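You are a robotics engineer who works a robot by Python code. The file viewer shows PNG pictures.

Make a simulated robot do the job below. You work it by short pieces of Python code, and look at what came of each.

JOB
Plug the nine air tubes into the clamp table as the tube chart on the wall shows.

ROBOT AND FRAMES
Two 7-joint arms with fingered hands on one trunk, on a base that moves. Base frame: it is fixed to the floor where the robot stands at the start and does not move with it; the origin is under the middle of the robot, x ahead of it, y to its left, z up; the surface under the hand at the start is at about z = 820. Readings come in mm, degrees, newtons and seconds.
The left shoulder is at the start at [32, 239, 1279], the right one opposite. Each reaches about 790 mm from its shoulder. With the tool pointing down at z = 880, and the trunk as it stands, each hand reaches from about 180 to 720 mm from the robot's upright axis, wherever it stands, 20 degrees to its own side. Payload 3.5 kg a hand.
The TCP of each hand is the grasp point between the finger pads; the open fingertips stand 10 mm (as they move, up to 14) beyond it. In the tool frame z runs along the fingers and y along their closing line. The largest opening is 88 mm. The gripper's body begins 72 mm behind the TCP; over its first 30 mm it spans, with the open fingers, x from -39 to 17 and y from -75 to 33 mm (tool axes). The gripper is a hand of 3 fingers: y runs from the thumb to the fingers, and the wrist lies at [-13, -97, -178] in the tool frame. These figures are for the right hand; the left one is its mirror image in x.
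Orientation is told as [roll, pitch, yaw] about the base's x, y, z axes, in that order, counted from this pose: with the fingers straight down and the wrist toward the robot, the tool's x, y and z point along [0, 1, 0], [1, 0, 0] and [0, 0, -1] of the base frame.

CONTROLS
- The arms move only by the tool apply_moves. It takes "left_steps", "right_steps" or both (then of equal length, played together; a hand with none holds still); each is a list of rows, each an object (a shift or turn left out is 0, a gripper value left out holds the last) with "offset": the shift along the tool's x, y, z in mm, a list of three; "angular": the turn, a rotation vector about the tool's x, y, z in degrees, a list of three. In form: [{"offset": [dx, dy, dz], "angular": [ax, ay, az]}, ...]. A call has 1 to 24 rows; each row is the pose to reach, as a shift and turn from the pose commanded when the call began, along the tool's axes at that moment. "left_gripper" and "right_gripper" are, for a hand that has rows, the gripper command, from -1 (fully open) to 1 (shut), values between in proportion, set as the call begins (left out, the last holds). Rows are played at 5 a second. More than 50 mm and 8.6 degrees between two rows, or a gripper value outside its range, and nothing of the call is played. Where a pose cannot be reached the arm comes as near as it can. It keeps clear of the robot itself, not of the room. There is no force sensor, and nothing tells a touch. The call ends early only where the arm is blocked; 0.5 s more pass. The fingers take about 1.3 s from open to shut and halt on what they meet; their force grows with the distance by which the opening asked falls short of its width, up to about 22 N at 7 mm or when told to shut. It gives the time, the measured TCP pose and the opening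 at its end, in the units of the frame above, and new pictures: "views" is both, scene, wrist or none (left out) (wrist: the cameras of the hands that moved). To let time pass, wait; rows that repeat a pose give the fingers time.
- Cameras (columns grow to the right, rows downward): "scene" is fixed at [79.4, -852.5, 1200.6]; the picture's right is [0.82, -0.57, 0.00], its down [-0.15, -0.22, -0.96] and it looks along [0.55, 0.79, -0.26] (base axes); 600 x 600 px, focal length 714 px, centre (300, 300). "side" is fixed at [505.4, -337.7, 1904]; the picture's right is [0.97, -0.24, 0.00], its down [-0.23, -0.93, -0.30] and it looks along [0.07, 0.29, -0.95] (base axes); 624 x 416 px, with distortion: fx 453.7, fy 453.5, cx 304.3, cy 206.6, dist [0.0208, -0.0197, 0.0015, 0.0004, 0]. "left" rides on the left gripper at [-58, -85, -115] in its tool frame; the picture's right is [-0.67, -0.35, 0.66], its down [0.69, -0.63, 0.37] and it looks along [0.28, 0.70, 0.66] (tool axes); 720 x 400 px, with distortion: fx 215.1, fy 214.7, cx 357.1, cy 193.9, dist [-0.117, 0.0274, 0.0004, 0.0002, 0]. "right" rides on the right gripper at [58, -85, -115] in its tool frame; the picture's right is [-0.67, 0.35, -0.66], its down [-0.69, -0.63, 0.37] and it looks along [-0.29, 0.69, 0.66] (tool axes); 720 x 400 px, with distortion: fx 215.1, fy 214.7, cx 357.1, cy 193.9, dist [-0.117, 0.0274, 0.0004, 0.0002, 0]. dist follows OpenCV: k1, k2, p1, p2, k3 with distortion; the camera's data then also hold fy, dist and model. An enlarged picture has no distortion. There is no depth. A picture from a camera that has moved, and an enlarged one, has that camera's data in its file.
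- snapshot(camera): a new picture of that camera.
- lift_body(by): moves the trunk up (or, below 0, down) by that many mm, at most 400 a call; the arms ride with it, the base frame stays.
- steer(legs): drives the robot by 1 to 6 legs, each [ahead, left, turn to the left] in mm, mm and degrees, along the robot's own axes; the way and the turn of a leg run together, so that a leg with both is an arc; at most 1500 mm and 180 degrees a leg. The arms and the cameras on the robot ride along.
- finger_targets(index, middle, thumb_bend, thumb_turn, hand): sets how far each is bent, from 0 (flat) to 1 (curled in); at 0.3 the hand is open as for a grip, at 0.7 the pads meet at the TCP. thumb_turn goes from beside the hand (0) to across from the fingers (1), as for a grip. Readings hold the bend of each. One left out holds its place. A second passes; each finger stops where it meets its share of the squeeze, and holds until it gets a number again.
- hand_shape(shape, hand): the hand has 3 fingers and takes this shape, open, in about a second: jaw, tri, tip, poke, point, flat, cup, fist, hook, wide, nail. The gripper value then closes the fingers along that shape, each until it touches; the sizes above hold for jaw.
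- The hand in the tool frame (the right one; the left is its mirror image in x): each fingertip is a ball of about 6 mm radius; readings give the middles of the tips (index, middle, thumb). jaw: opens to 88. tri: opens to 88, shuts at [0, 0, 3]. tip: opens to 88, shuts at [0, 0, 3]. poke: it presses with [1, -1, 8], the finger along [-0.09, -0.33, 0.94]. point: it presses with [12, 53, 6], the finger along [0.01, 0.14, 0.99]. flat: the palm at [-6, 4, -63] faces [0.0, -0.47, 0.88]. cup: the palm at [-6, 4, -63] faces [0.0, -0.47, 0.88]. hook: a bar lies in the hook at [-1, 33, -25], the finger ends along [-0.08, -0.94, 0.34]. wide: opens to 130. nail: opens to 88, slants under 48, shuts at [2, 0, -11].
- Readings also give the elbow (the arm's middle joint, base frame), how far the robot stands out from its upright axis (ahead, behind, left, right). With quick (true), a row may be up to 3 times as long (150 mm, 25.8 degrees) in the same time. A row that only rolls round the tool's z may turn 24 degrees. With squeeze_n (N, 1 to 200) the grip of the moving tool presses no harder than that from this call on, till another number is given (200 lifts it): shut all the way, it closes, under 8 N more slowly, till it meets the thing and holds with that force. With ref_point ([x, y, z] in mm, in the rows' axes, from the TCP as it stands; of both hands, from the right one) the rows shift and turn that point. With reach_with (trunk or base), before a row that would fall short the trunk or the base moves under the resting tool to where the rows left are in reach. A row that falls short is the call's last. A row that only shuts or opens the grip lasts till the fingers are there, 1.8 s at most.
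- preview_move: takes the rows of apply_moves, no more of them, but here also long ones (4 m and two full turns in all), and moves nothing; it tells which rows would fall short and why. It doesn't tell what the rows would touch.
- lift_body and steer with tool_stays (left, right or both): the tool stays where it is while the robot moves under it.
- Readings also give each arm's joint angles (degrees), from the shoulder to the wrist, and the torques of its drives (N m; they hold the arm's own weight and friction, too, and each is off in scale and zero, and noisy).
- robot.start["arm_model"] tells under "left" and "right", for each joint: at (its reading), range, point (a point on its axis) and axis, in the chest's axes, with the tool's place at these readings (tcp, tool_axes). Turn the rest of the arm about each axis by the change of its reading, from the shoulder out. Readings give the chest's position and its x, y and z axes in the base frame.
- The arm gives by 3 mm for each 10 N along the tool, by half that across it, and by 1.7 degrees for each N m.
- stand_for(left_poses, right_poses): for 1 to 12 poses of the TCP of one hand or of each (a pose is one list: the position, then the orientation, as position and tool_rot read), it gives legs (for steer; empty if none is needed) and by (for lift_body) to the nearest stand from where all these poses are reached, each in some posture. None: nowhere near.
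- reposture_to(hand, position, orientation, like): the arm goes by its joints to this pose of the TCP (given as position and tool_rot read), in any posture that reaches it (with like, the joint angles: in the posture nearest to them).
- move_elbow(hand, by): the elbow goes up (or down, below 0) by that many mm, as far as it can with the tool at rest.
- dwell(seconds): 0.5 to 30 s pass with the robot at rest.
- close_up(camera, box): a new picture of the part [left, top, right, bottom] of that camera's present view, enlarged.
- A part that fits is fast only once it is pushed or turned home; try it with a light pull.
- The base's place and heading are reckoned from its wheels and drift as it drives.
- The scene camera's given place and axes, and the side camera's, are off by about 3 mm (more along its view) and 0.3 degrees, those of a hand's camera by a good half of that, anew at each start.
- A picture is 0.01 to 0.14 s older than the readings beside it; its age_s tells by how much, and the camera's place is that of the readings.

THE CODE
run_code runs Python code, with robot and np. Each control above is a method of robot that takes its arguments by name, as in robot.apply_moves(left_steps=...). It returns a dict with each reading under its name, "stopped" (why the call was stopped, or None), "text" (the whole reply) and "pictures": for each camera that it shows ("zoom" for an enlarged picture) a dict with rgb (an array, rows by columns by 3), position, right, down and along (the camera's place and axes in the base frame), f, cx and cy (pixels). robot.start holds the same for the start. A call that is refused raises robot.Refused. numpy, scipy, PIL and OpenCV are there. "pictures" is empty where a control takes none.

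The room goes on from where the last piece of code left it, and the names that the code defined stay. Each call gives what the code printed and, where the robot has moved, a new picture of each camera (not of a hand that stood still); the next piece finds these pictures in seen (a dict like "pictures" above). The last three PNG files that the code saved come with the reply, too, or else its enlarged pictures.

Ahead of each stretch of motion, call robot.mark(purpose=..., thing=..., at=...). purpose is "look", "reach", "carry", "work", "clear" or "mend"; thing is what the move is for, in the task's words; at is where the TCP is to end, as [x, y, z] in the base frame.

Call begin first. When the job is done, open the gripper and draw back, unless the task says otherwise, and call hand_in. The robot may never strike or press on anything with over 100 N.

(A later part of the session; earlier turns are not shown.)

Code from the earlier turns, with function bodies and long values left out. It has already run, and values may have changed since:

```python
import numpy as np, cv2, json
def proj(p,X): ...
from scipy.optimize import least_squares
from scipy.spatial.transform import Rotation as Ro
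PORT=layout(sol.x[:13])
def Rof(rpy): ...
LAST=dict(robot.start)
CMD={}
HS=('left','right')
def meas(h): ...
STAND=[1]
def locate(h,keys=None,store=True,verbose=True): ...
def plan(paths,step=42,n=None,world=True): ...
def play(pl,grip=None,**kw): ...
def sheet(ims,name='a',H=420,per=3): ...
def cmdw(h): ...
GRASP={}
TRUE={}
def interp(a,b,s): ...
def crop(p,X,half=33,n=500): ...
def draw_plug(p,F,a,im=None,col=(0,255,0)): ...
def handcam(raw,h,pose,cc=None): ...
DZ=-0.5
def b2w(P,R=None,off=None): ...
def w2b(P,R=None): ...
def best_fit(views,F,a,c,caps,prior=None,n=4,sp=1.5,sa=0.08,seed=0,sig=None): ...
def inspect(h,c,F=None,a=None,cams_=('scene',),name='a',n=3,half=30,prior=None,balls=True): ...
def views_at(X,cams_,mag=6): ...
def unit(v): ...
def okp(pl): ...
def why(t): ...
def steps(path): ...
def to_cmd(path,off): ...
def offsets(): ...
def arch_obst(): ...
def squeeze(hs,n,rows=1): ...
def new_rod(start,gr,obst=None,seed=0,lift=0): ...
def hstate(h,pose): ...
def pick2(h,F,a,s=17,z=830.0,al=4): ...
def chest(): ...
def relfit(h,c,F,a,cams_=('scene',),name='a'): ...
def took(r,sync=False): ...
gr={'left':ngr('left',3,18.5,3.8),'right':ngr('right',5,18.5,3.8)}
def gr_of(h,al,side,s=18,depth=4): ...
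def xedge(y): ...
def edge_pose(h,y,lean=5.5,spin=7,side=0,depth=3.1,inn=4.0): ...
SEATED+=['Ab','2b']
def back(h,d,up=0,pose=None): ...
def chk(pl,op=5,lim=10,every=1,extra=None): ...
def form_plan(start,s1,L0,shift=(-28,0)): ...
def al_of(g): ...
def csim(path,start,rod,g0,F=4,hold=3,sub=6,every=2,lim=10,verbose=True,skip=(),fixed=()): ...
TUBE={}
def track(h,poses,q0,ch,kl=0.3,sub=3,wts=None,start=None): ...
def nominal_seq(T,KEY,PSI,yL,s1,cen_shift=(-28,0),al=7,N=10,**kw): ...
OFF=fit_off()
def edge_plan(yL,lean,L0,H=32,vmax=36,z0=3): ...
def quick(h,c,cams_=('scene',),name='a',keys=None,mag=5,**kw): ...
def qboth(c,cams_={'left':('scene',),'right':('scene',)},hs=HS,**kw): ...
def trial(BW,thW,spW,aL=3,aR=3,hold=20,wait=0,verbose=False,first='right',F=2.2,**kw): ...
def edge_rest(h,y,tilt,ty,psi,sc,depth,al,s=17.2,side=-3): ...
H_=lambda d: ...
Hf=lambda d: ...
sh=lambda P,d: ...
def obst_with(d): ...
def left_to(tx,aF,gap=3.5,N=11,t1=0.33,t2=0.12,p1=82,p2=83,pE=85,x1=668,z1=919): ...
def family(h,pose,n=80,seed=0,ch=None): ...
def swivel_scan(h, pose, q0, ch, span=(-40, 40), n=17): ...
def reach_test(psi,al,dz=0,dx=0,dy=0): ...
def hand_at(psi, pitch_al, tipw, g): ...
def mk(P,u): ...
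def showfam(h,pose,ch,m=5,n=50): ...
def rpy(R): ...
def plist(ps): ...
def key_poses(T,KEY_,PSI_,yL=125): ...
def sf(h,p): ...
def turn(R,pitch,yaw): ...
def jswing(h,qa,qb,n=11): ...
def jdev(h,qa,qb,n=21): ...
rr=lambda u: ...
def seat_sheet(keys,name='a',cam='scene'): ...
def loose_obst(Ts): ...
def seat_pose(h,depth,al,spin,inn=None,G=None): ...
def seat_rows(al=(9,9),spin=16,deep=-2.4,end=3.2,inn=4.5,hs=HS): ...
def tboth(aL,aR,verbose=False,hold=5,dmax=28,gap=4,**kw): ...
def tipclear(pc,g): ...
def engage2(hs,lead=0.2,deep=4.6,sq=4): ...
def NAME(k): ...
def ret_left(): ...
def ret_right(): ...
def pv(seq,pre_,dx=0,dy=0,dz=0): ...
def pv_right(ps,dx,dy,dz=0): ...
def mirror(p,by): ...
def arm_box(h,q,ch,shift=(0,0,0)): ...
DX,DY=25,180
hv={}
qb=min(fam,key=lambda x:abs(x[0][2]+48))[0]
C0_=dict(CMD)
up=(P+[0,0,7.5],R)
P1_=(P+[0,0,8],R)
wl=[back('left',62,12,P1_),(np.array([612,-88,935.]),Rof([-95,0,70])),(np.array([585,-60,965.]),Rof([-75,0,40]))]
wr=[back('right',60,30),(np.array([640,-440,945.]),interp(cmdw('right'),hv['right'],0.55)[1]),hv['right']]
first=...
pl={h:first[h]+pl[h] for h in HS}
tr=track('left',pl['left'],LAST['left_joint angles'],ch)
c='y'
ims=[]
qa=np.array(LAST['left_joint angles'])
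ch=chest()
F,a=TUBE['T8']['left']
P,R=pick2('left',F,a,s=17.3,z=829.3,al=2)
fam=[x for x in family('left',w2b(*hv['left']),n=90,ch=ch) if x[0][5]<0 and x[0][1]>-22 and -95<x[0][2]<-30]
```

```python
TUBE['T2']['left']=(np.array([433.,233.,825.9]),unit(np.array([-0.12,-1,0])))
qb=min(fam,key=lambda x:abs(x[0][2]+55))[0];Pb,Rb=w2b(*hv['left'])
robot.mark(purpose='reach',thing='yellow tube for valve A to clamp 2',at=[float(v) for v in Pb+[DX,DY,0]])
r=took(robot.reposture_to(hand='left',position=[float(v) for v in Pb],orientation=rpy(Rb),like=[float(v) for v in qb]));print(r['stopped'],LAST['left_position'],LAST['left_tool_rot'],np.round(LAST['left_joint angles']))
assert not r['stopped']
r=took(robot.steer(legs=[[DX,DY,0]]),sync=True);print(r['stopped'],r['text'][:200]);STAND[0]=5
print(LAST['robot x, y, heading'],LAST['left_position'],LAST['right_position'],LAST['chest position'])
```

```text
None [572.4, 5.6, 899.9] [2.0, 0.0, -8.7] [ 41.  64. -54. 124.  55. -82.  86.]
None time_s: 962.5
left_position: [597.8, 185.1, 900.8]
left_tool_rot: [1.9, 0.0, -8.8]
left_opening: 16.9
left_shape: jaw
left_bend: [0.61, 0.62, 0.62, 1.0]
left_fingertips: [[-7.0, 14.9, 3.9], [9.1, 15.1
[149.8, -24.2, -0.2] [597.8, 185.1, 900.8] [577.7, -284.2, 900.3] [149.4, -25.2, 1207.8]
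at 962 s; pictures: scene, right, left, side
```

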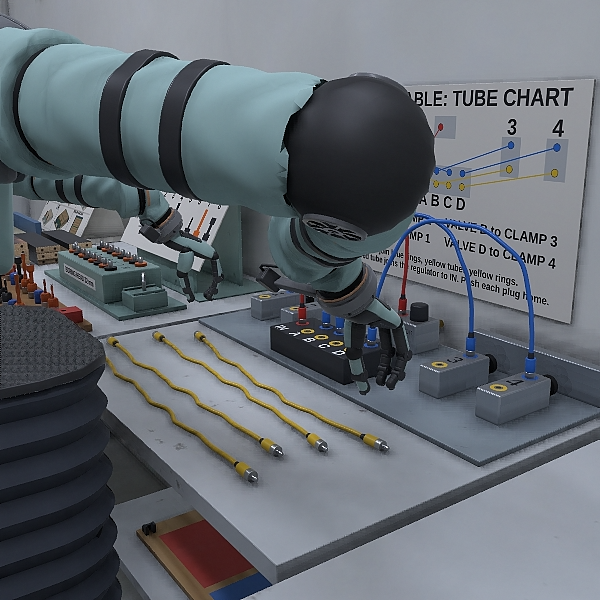

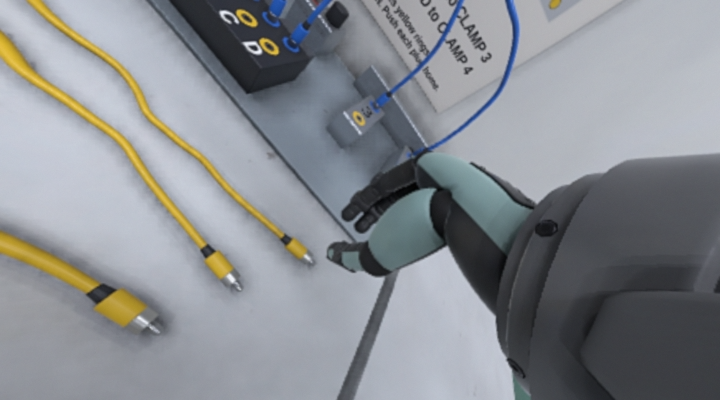

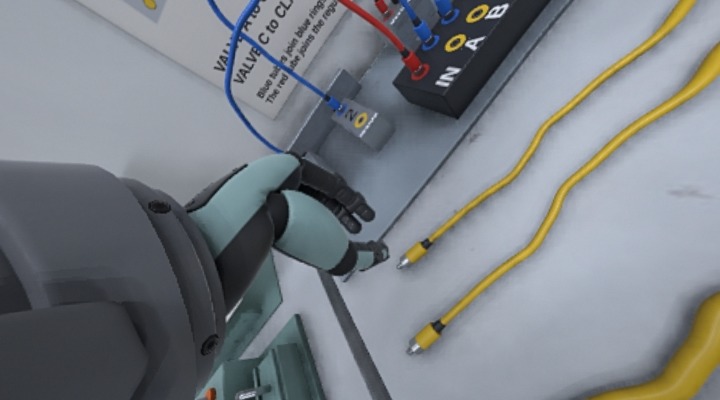

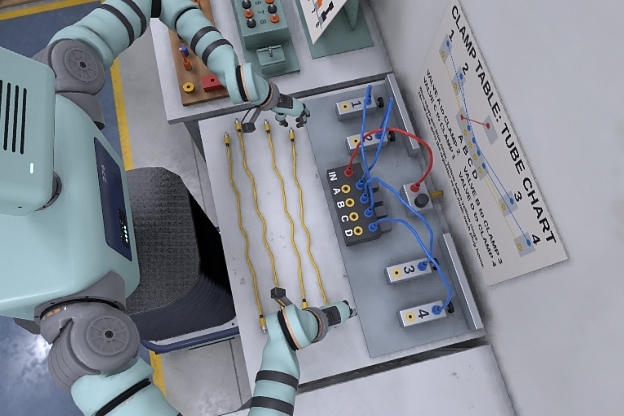

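```python
def fit_base():
    global OFF
    keys=[k for k in PORT if k not in SEATED];obs={h:locate(h,keys=keys,verbose=True) for h in HS}
    def rs(v):
        r=[]
        for i,h in enumerate(HS):
            if not obs[h]: continue
            d=v[3+6*i:9+6*i];P,R=b2w(*meas(h),off=v[:3]);P=P+d[:3]+[0,0,DZ];R=Ro.from_rotvec(np.radians(d[3:])).as_matrix()@R;base=handcam(obs[h][0][1],h,(P,R))
            for k,raw,uv in obs[h]:
                q=dict(base);q.update(f=raw['f'],cx=raw['cx'],cy=raw['cy']);r+=list((proj(q,PORT[k])-uv)/(0.4+0.06*q['f']/np.linalg.norm(PORT[k]-q['position'])))
        return np.r_[r,v[3:6]/0.5,v[6:9]/0.1,v[9:12]/0.5,v[12:15]/0.1,v[:3]/[8,8,0.8]]
    so=least_squares(rs,np.r_[OFF,np.zeros(12)],loss='soft_l1');print('OFF',OFF,'->',so.x[:3],'res',so.x[3:].round(2),'rms',np.sqrt(np.mean(so.fun**2)).round(2),'sd',np.sqrt(np.diag(np.linalg.inv(so.jac.T@so.jac)))[:3]);return so.x[:3]
print(SEATED);o5=fit_base()
```

```text
['IN', 'R', 'Ab', '2b', 'Cb', '1b', '3b', 'Bb', '4b', 'Db']
   left Ay [ 0.2  -1.05] 72 10.62
   left By [ 0.31 -1.39] 72 10.64
   left 2y [0.68 0.07] 72 10.53
   right Cy [-0.83 -0.35] 72 10.52
   right Dy [-0.91 -0.25] 72 10.51
   right 3y [-0.72  0.06] 72 10.4
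OFF [ 1.75 -0.09 -0.07] -> [ 2.66 -0.24 -0.18] res [ 0.23 -0.06 -1.08  0.02  0.05  0.03 -0.22  0.06  0.19  0.02 -0.01  0.04] rms 0.51 sd [0.47 0.41 0.11]
at 962 s; pictures: 7040_zoom.png, 7041_zoom.png, 7042_zoom.png
```

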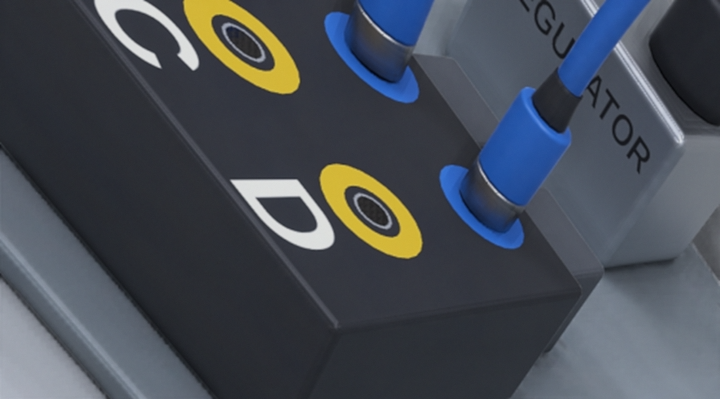

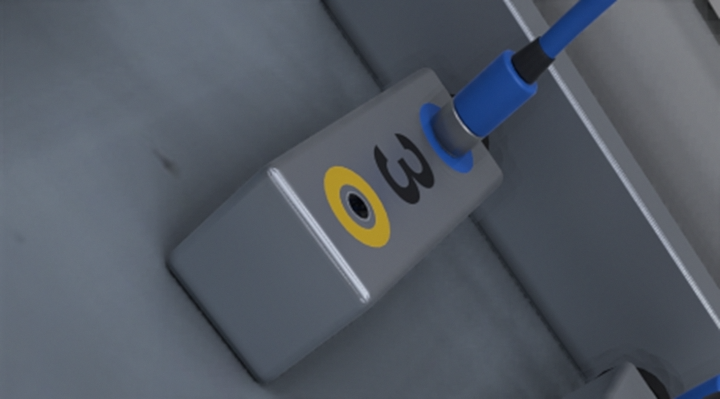

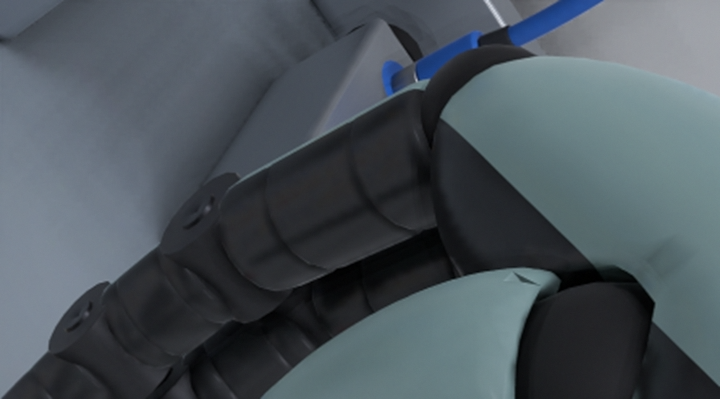

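```python
OFF=type(OFF)(o5) if isinstance(OFF,list) else np.array(o5)
KEY={'left':'2y','right':'Ay'}
for psi in ((10,45),(10,50),(15,42)):
  for yL in (170,230):
    PSI=dict(zip(HS,psi));seq=nominal_seq('T8',KEY,PSI,yL,15,cen_shift=(-26,15),N=10,th=(70,90),sp=(320,270),fs=(0.05,0.25))
    pl={h:[w2b(*p) for p in seq[h]] for h in HS};t=okp(pl)[1];print(psi,yL,t[:5],why(t))
for h in HS:
    F,a=TUBE['T8'][h];F,a,d=relfit(h,c,F,a,cams_=('scene','side'),name='a' if h=='left' else 'b');TUBE['T8'][h]=(F,a);print(F.round(1),(cmdw(h)[0]-TRUE[h][0]).round(1))
```

```text
(10, 45) 170 every ok
(10, 45) 230 every ok
(10, 50) 170 right r18 body 9.0
(10, 50) 230 right r18 body 8.0
(15, 42) 170 every ok
(15, 42) 230 every ok
  left score 101/133 s17.5 in tool [-2.  -1.8 73.6] a [-1.    0.01 -0.04] tcp [601.56 184.82 899.29]
[602.2 202.9 825.6] [-0.3  0.4  1. ]
  right score 61/77 s17.5 in tool [ 5.5  0.8 74.6] a [ 1.   -0.01 -0.04] tcp [ 579.74 -283.77  900.18]
[ 582.  -298.6  825.4] [-0.1 -0.3 -0.4]
at 962 s; pictures: scene, side, a.png, b.png
```

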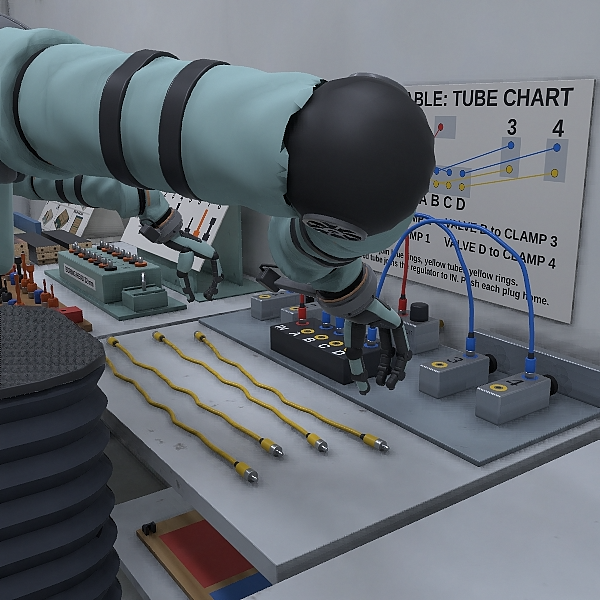

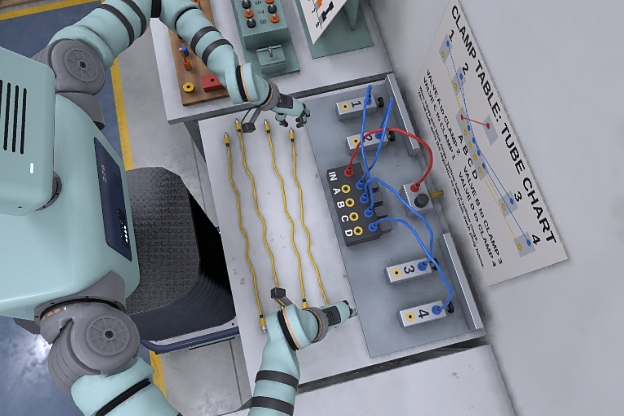

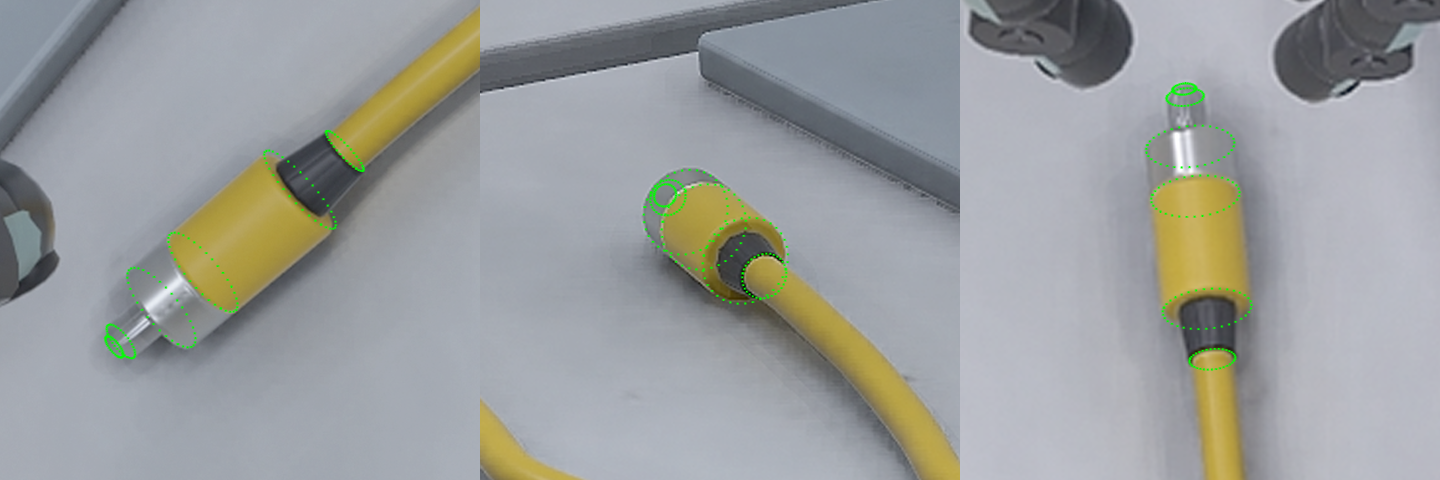

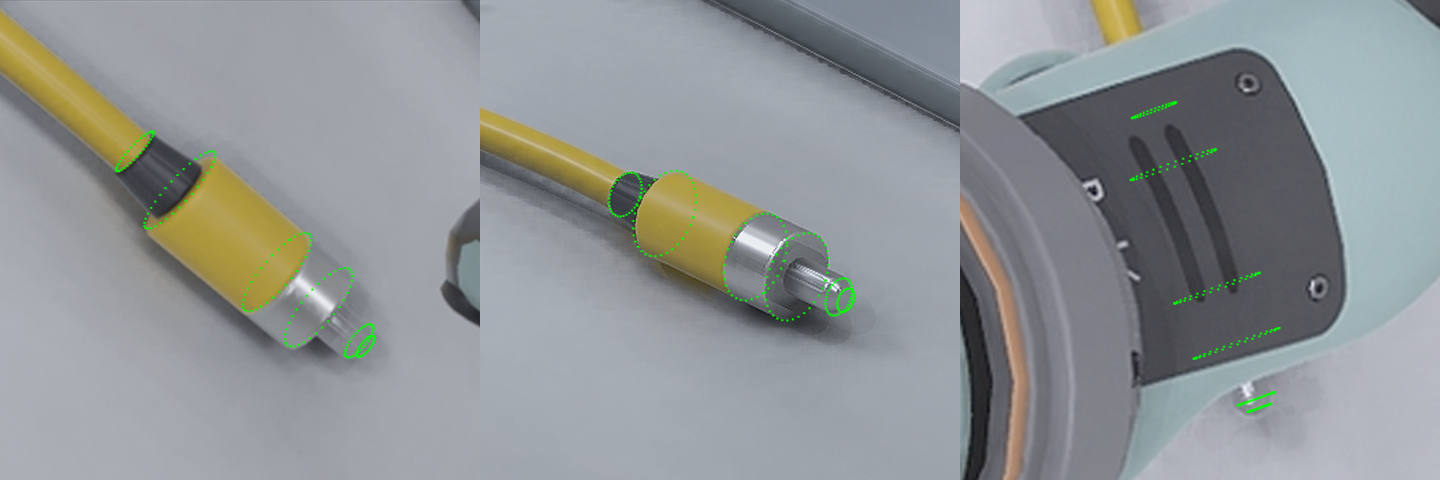

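```python
def down_to(T,zk=0.6,z=829.3):
    tg={}
    for h in HS:
        F,a=TUBE[T][h];a=unit(a*[1,1,0]);P,R=pick2(h,F,a,s=17.3,z=z,al=2);of=cmdw(h)[0]-TRUE[h][0];P=P+of*[0.9,0.9,zk];H=cmdw(h)[0][2]-P[2]
        tg[h]=([(P+[0,0,min(18,H*0.5)],R)] if H>12 else [])+[(P,R)]
    pl=plan(tg,step=26);return pl
robot.mark(purpose='reach',thing='both plugs of the yellow tube for valve A to clamp 2',at=[598,185,829])
pl=down_to('T8');print(len(pl['left']),steps({h:[CMD[h]]+pl[h] for h in HS}));play(pl,grip={'left':0.57,'right':0.57})
for h in HS:
    F,a=TUBE['T8'][h];F,a,d=relfit(h,c,F,a,cams_=('scene',),name='a' if h=='left' else 'b');TUBE['T8'][h]=(F,a);print(F.round(1),(cmdw(h)[0]-TRUE[h][0]).round(1),LAST[h+'_fingertips'])
```

```text
4 {'left': (np.float64(23.9), np.float64(0.3)), 'right': (np.float64(24.0), np.float64(0.2))}
  left score 59/71 s17.5 in tool [ 1.3 -0.2  4.3] a [-1.   -0.   -0.04] tcp [599.61 184.01 830.  ]
[602.2 202.8 825.7] [ 0.1  1.9 -0.1] [[-7.0, 14.9, 3.9], [9.1, 15.1, 3.1], [-0.4, -16.5, 3.1]]
  right score 51/60 s17.5 in tool [1.4 0.1 4. ] a [ 1.    0.01 -0.03] tcp [ 579.86 -283.1   829.89]
[ 581.3 -299.3  825.9] [ 0.8  1.6 -0.8] [[5.2, 15.1, 3.0], [-8.8, 15.7, 2.9], [-0.7, -17.5, 1.6]]
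at 964 s; pictures: scene, right, left, side, a.png, b.png
```

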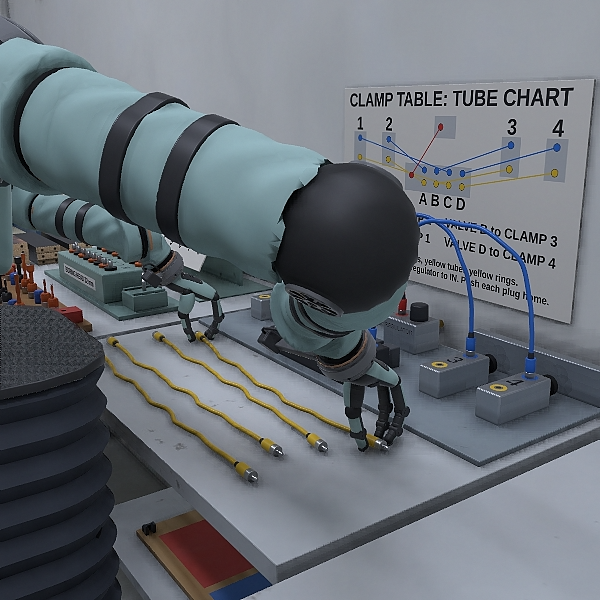

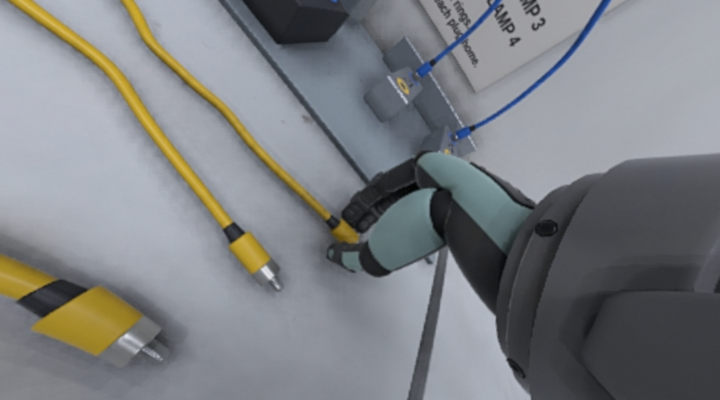

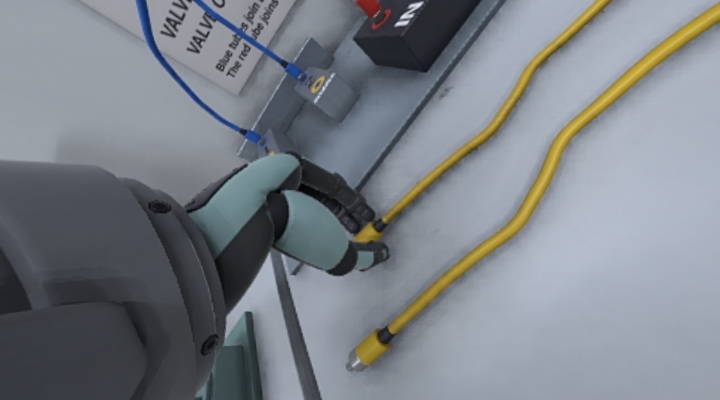

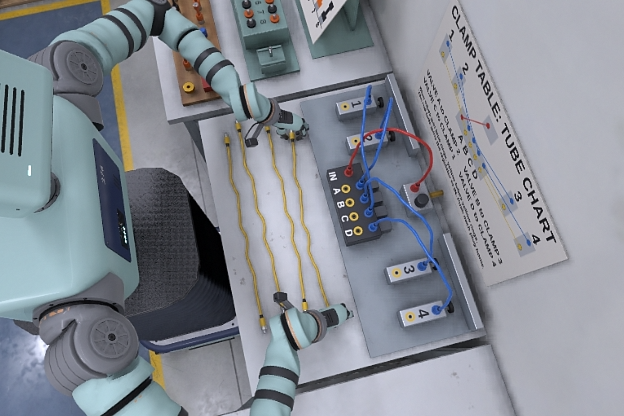

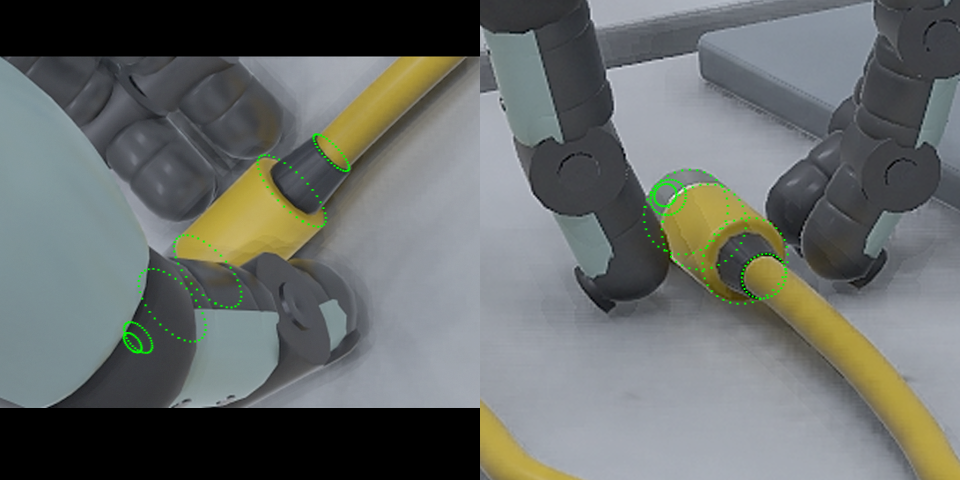

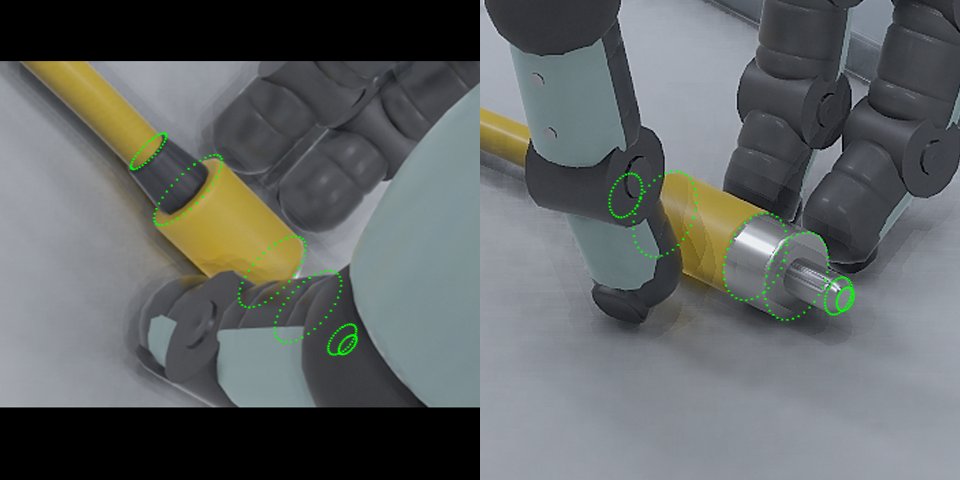

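```python
def centre_rows(T,k=1.1):
    rows={}
    for h in HS:
        F,a=TUBE[T][h];P,R=TRUE[h];d=R.T@(F+17.3*a-P);sh_=R[:,0]*d[0]*k+R[:,1]*(d[1]+0.3)*0.5;sh_[2]=0;Pc,Rc=cmdw(h);print(h,sh_.round(1))
        rows[h]=[w2b(Pc+sh_+[0,0,0.4],Rc),w2b(Pc+sh_,Rc)]
    return rows
rows=centre_rows('T8');play(rows)
squeeze(HS,5)
for h in HS: inspect(h,c,*TUBE['T8'][h],cams_=('scene',),name='a' if h=='left' else 'b')
```

```text
left [0.3 1.7 0. ]
right [0.1 1.3 0. ]
 squeeze 5 left open 6.9 tips [[-5.0, 8.7, 3.3], [9.2, 8.2, 4.6], [0.7, -13.4, 2.8]] pos [596.1, 187.7, 829.6] [('left_bend', [0.67, 0.67, 0.65, 1.0])] time_s: 966.0
 squeeze 5 right open 8.3 tips [[5.2, 8.8, 3.7], [-8.7, 9.4, 2.8], [-0.3, -12.0, 2.0]] pos [579.2, -280.7, 831.1] [('right_bend', [0.66, 0.66, 0.65, 1.0])] time_s: 966.0
  pnp left 4 d [ 0.76 -1.46  1.05  0.02 -0.02 -0.05] rms 0.25
  left score 55/63 {'left': 29, 'scene': 34} off [ 0.01  0.    0.   -0.01] sd [0.25 0.25 0.25 0.17 0.16]
    F [600.23 203.34 825.69] a [-0.11 -0.99  0.01] | s at TCP 16.7 yz [-1.87  4.36] alpha 2.4 side 2.3
  pnp right 3 d [-0.24 -0.57 -0.38 -0.    0.01 -0.01] rms 0.17
  right score 44/52 {'right': 29, 'scene': 23} off [ 0.13 -0.01 -0.02  0.  ] sd [0.42 0.53 0.35 0.46 0.49]
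    F [ 581.92 -298.72  826.12] a [-0.07  1.   -0.02] | s at TCP 17.5 yz [-0.23  4.39] alpha 0.7 side 0.8
at 966 s; pictures: scene, right, left, side, a.png, b.png
```

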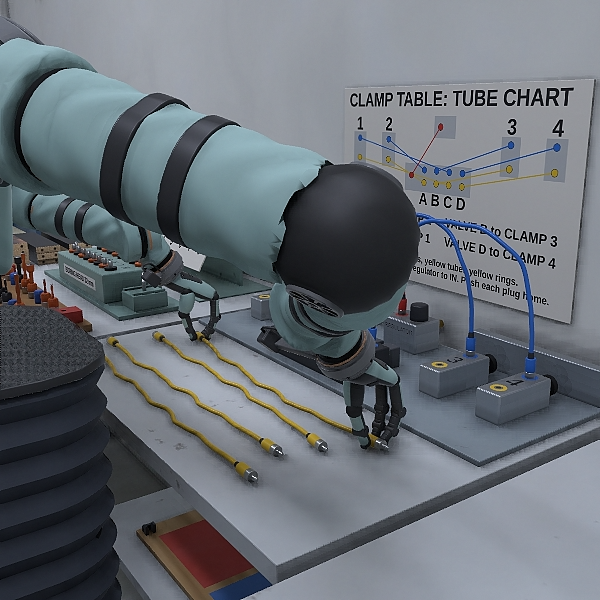

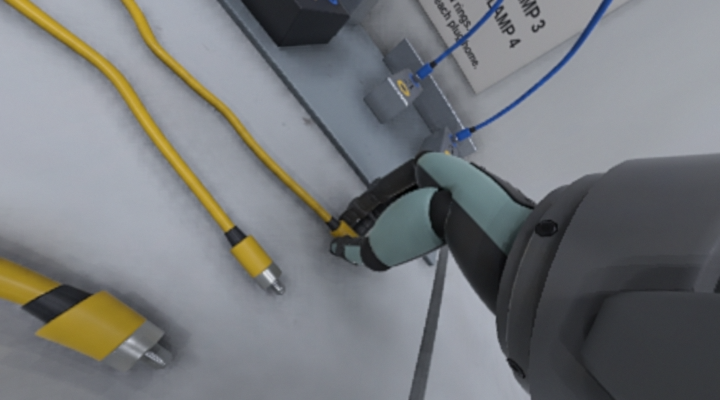

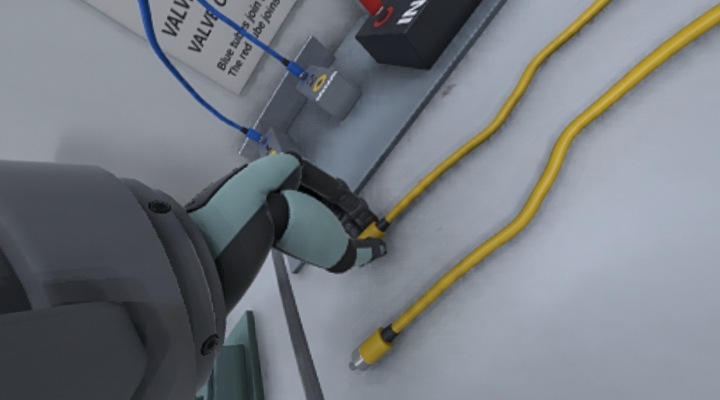

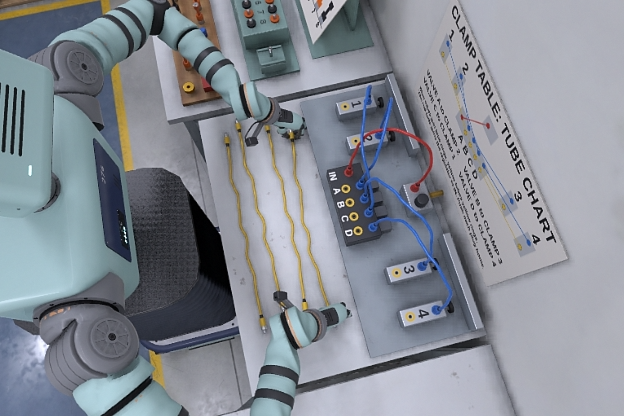

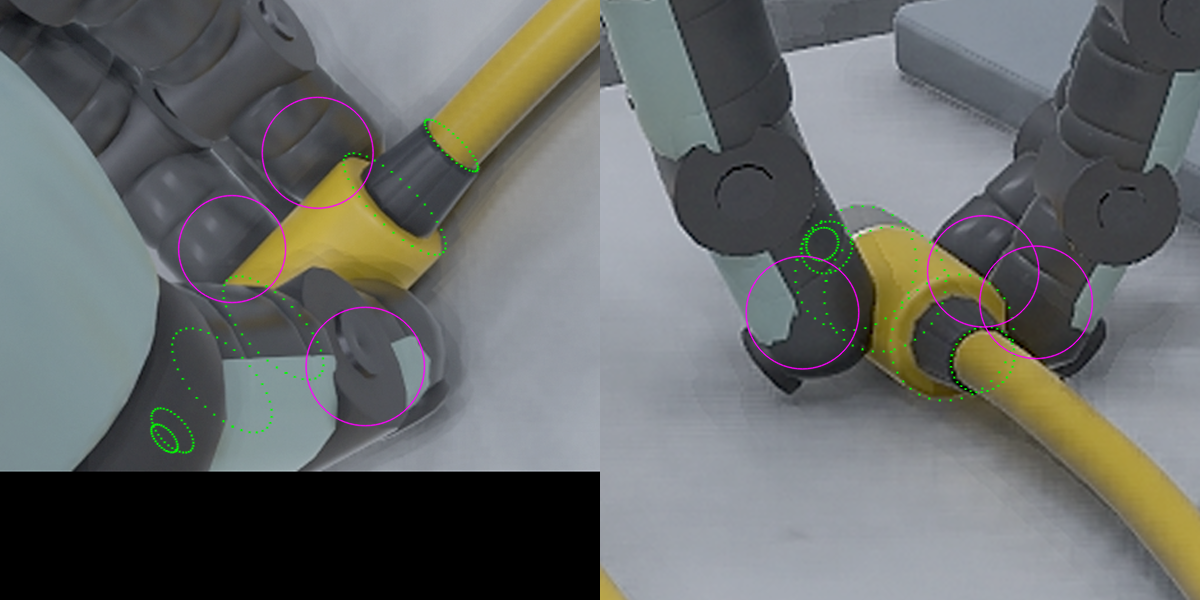

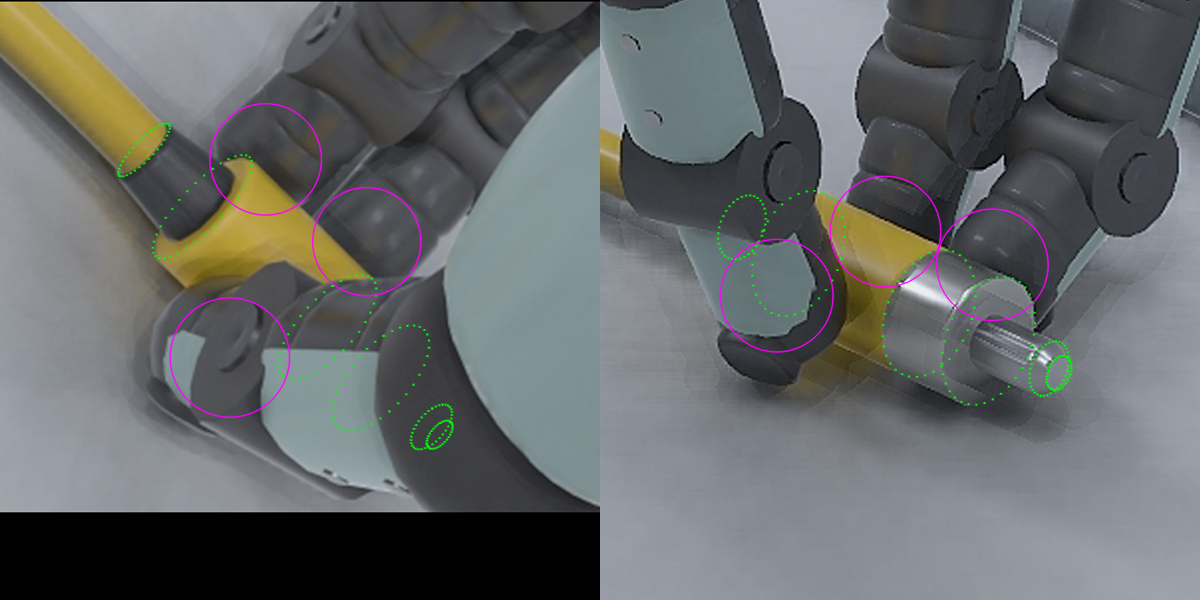

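```python
for h in HS: gr[h]=GRASP[h]
Bl,Br=[hstate(h,TRUE[h])[0] for h in HS];Lnow=np.linalg.norm(Bl-Br);print(Lnow)
E,path=edge_plan(190,(6.5,7.5),min(Lnow,436),H=26,vmax=36);o=offsets()
for h in HS:
    for i in (-1,-2,-3): path[h][i]=(path[h][i][0]+[1.5,0,0],path[h][i][1])
pl=to_cmd(path,o)
for h in HS: print(h,o[h][0].round(1),[p[0].round(1).tolist() for p in path[h]])
print(steps({h:[CMD[h]]+pl[h] for h in HS}),okp(pl)[1][:100]);chk(pl,op=0,lim=4)
```

```text
434.6904313498517
left [-0.3  1.3 -0.2] [[599.5, 186.1, 838.7], [600.7, 185.9, 848.0], [611.9, 186.8, 857.5], [635.0, 188.6, 857.8], [647.3, 189.4, 854.3], [648.7, 189.5, 847.8], [648.7, 189.7, 839.7]]
right [-0.   0.9 -1.1] [[580.2, -280.7, 839.2], [582.2, -280.1, 848.4], [597.4, -279.2, 857.9], [628.4, -277.3, 858.2], [644.1, -276.6, 854.7], [646.0, -276.5, 848.2], [646.0, -276.7, 839.5]]
{'left': (np.float64(23.2), np.float64(3.5)), 'right': (np.float64(31.1), np.float64(3.4))} every row is in reach
  left [(6, (1.7, 'index', 'plate'))]
  right [(6, (0.6, 'index', 'plate'))]
at 966 s; pictures: scene, side
```

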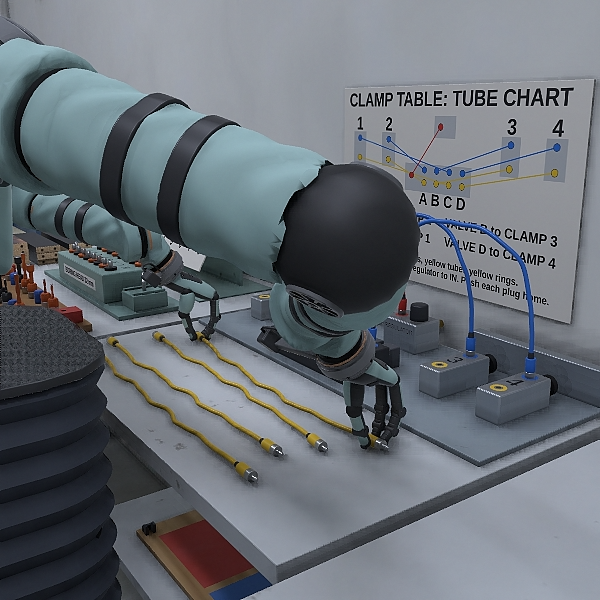

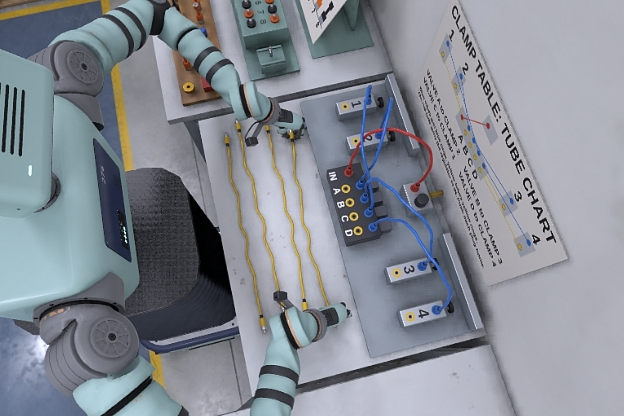

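```python
robot.mark(purpose='carry',thing='yellow tube for valve A to clamp 2',at=[float(v) for v in pl['left'][-1][0]])
play(pl,squeeze_n=4)
for h in HS: inspect(h,c,cams_=('scene',),name='a' if h=='left' else 'b');print(LAST[h+'_fingertips'],LAST[h+'_opening'],TRUE[h][0].round(1),xedge(TRUE[h][0][1]))
```

```text
pnp left 2 d [-0.06 -0.5  -0.22  0.01  0.01  0.01] rms 0.47
  left score 56/62 {'left': 29, 'scene': 33} off [ 0.08  0.44  0.06 -0.02] sd [0.47 0.71 0.34 0.2  0.15]
    F [647.23 207.08 834.4 ] a [ 0.03 -1.   -0.03] | s at TCP 17.0 yz [-1.65  5.36] alpha 4.5 side 3.0
[[-5.0, 8.7, 3.3], [8.9, 8.0, 3.9], [-0.2, -13.0, 3.2]] 6.4 [648.2 189.5 839.4] 643.3010126003069
  pnp right 1 d [-0.2  -0.71 -0.8  -0.    0.01 -0.01] rms 0.17
  right score 48/51 {'right': 28, 'scene': 23} off [ 0.14 -0.11 -0.01  0.01] sd [0.42 0.43 0.31 0.28 0.22]
    F [ 645.74 -295.66  835.39] a [ 0.04  1.   -0.08] | s at TCP 17.5 yz [-0.31  4.13] alpha 2.4 side 1.7
[[4.8, 10.8, 4.4], [-8.7, 9.4, 2.8], [-0.3, -12.0, 2.0]] 8.4 [ 645.9 -277.7  838.1] 641.5725948374478
at 968 s; pictures: scene, right, left, side, a.png, b.png
```

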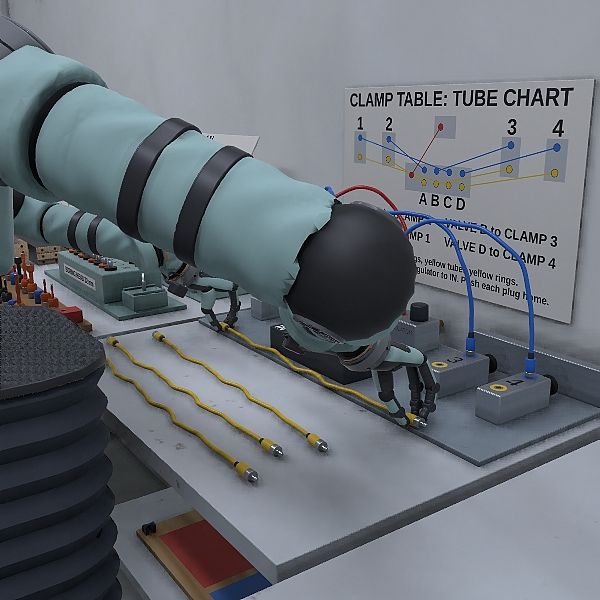

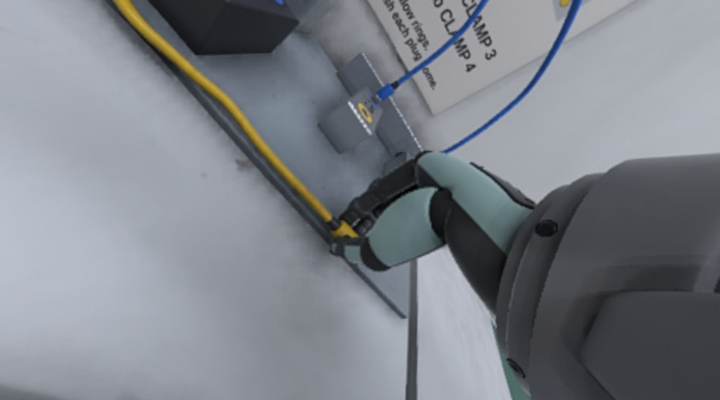

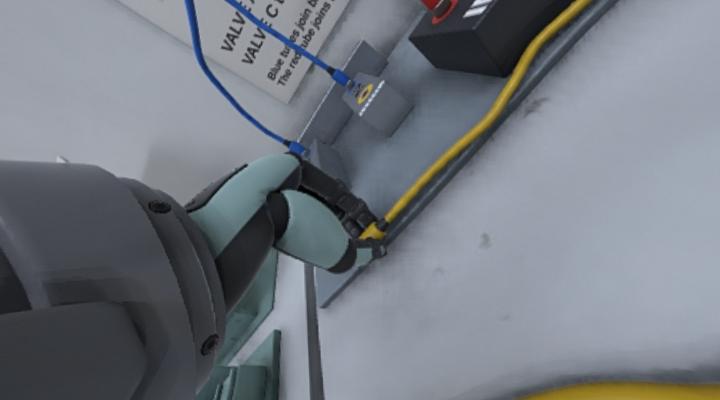

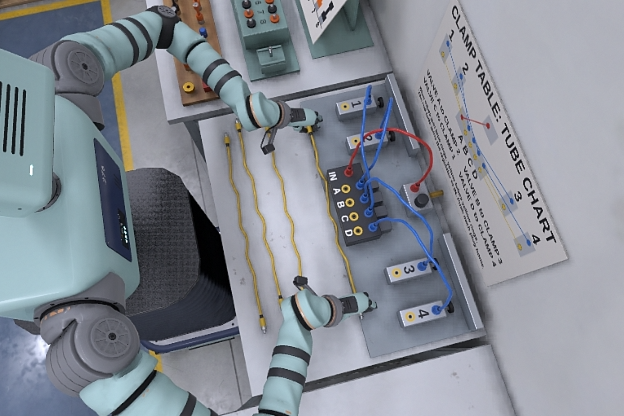

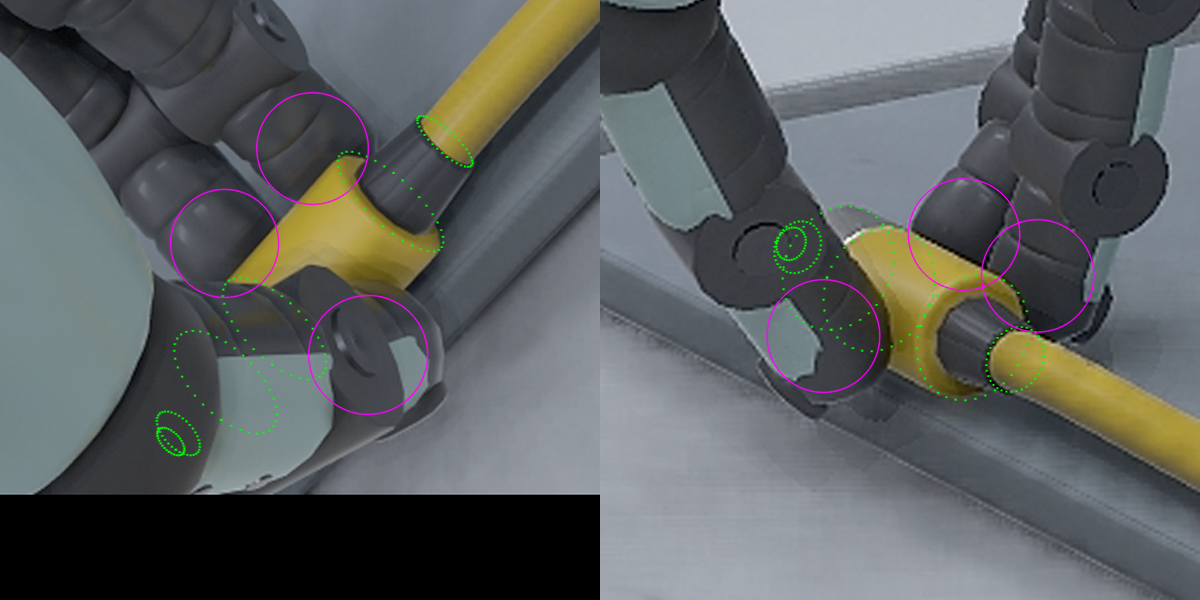

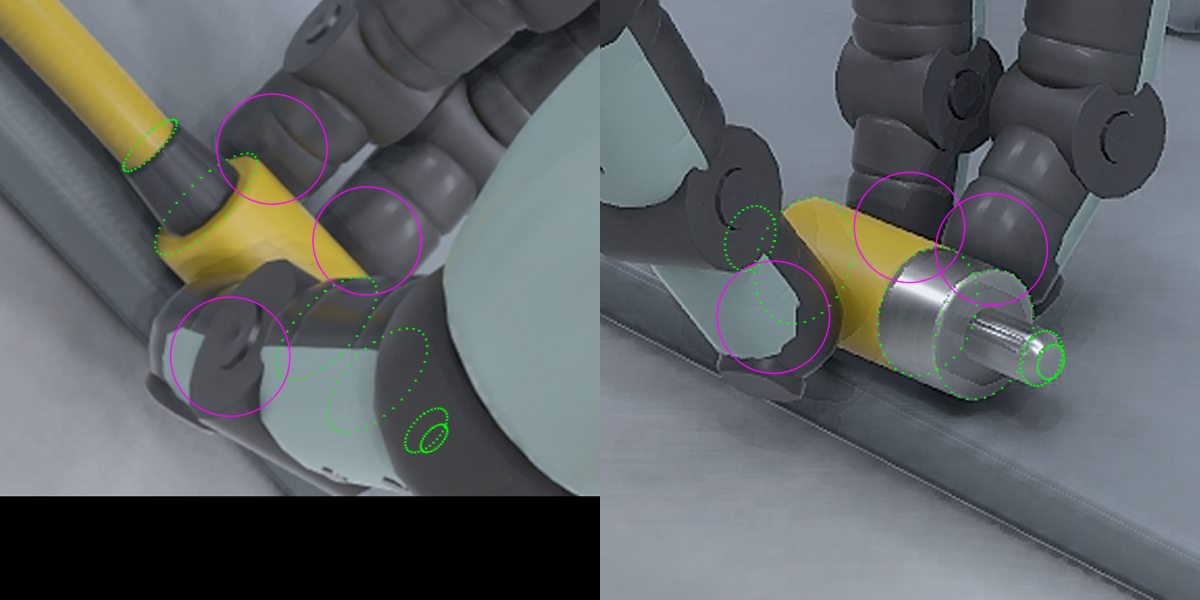

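```python
KEY={'left':'2y','right':'Ay'};PSI={'left':10,'right':45}
Gs={h:gr_of(h,7,2,17.2,2.9) for h in HS}
for h in HS: gr[h]=Gs[h]
start={'left':edge_pose('left',189.5,lean=7,spin=15,side=1),'right':edge_pose('right',-278,lean=7,spin=15,side=1)}
OB=arch_obst()
for s1,shift in ((15,(-26,25)),):
    for h in HS: gr[h]=Gs[h]
    p,w0n=form_plan(start,s1,L0=436,shift=shift);p={h:p[h][1:] for h in HS}
    rod0=new_rod(start,Gs,obst=OB);gnow,rod1,o1=csim(p,start,rod0,Gs,hold=2,sub=4,every=3)
    st1={h:p[h][-1] for h in HS}
    pc,g2,rod2=tboth(al_of(gnow['left']),al_of(gnow['right']),verbose=True,th=(70,90),sp=(300,220),fs=(0.05,0.25),us=(0.22,0.45,0.82))
    print(rod2.P[::2].round().tolist())
```

```text
3 L al -8.0 tw +0.1 sd +2.0 a= 5.1 | R al -8.0 tw +0.1 sd -2.1 a= 5.1 | mid [642. -43. 861.] gap 73 [] []
 6 L al -7.5 tw +0.2 sd +1.9 a= 2.8 | R al -7.5 tw +0.1 sd -2.0 a= 2.8 | mid [628. -37. 897.] gap 78 [] []
 9 L al -0.0 tw -0.1 sd -0.8 a= 2.3 | R al +0.0 tw -0.1 sd +0.7 a= 2.3 | mid [633. -29. 937.] gap 75 [] []
12 L al +0.5 tw -0.0 sd -0.9 a= 2.7 | R al +0.5 tw -0.0 sd +0.8 a= 2.7 | mid [635. -20. 973.] gap 73 [] []
13 L al +0.4 tw -0.0 sd -0.9 a= 2.8 | R al +0.5 tw -0.0 sd +0.7 a= 2.8 | mid [635. -20. 973.] gap 74 [] []
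 3 L al -1.7 tw +0.0 sd +0.2 a= 2.6 | R al -2.0 tw -0.0 sd -0.4 a= 2.6 | mid [ 631.   -6. 1038.] gap 85 [] []
 6 L al -2.1 tw +0.3 sd +0.7 a= 2.3 | R al -2.5 tw +0.0 sd -0.6 a= 2.1 | mid [ 643.   16. 1090.] gap 88 [] []
 9 L al +5.0 tw +0.2 sd -1.8 a= 3.0 | R al +5.0 tw -0.3 sd +1.6 a= 2.8 | mid [ 669.   35. 1107.] gap 49 [] []
12 L al +4.9 tw +1.1 sd -1.7 a= 5.0 | R al +4.7 tw +0.1 sd +1.9 a= 4.8 | mid [ 716.   57. 1100.] gap 5 [] []
15 L al +4.8 tw +0.9 sd -0.6 a= 7.0 | R al +4.2 tw -0.1 sd +0.8 a= 6.5 | mid [ 707.   62. 1093.] gap 2 [(7.1, 'palm', 'clamp1')] []
18 L al +3.7 tw +0.8 sd -1.1 a= 8.7 | R al +3.7 tw -0.3 sd +0.8 a= 8.1 | mid [ 706.   62. 1092.] gap 3 [(7.1, 'palm', 'clamp1')] []
19 L al +3.8 tw +0.6 sd -0.6 a= 9.3 | R al +3.6 tw -0.3 sd +0.6 a= 8.6 | mid [ 706.   62. 1092.] gap 2 [(7.1, 'palm', 'clamp1')] []
{'th': (70, 90), 'sp': (300, 220), 'fs': (0.05, 0.25), 'us': (0.22, 0.45, 0.82)} rows 14 arrive 6.4 5.9 mom 5.5 4.3 | +1s 9.3 8.6 mid [ 706.   62. 1092.] gap 4 max mom 7.5
[[747.0, 116.0, 915.0], [746.0, 122.0, 951.0], [745.0, 128.0, 986.0], [741.0, 127.0, 1023.0], [728.0, 118.0, 1055.0], [713.0, 96.0, 1080.0], [706.0, 62.0, 1092.0], [688.0, 32.0, 1081.0], [677.0, 10.0, 1055.0], [682.0, -9.0, 1023.0], [679.0, -9.0, 987.0], [683.0, -6.0, 951.0], [687.0, -3.0, 915.0]]
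at 968 s; pictures: none, as the robot has not moved
```

```python
for h in HS: gr[h]=GRASP[h]
o=offsets();print({h:o[h][0].round(1) for h in HS})
rows=seat_rows(al=(9,9),spin=15,deep=-2.4,end=3.2,inn=4.5)
for h in HS: print(h,cmdw(h)[0].round(1),[b2w(*p)[0].round(1).tolist() for p in rows[h]])
print(steps({h:[CMD[h]]+rows[h] for h in HS}))
robot.mark(purpose='work',thing='seat the yellow plugs in the fingers against the plate edge',at=[float(v) for v in rows['left'][-1][0]])
play(rows,squeeze_n=4)
for h in HS: inspect(h,c,cams_=('scene',),name='a' if h=='left' else 'b');print(LAST[h+'_fingertips'],LAST[h+'_opening'],TRUE[h][0].round(1))
```

```text
{'left': array([ 0.2,  1.5, -0. ]), 'right': array([0.1, 1.9, 0.4])}
left [648.4 191.  839.4] [[647.9, 190.7, 839.0], [648.3, 191.0, 836.0], [649.1, 191.5, 833.2], [649.3, 191.6, 832.6], [648.5, 191.1, 835.3], [647.8, 190.7, 837.9]]
right [ 646.  -275.8  838.4] [[645.9, -275.7, 838.6], [646.6, -276.2, 836.0], [647.3, -276.7, 833.2], [647.5, -276.7, 832.6], [646.8, -276.3, 835.3], [646.0, -275.8, 837.9]]
{'left': (np.float64(3.0), np.float64(2.8)), 'right': (np.float64(3.0), np.float64(2.4))}
  pnp left 1 d [ 0.06  0.17  0.27 -0.01 -0.01  0.  ] rms 0.07
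  left score 58/62 {'left': 29, 'scene': 33} off [ 0.16  0.18  0.02 -0.02] sd [0.48 0.74 0.34 0.19 0.13]
    F [646.96 206.83 833.49] a [ 0.02 -1.    0.01] | s at TCP 17.2 yz [-1.2   3.63] alpha 9.5 side 2.5
[[-5.0, 8.7, 3.3], [8.9, 8.0, 3.9], [0.7, -12.1, 2.2]] 7.3 [647.6 189.1 837.4]
  pnp right 1 d [-0.21 -1.42 -0.99 -0.    0.01 -0.01] rms 0.19
  right score 50/54 {'right': 29, 'scene': 25} off [-0.03 -0.    0.   -0.  ] sd [0.42 0.42 0.31 0.26 0.18]
    F [ 645.36 -295.75  834.83] a [ 0.04  1.   -0.03] | s at TCP 17.7 yz [0.35 3.34] alpha 7.2 side 1.5
[[4.8, 10.8, 4.4], [-8.7, 9.4, 2.8], [0.0, -11.4, 2.5]] 8.5 [ 644.8 -277.5  837.4]
at 970 s; pictures: scene, right, left, side, a.png, b.png
```

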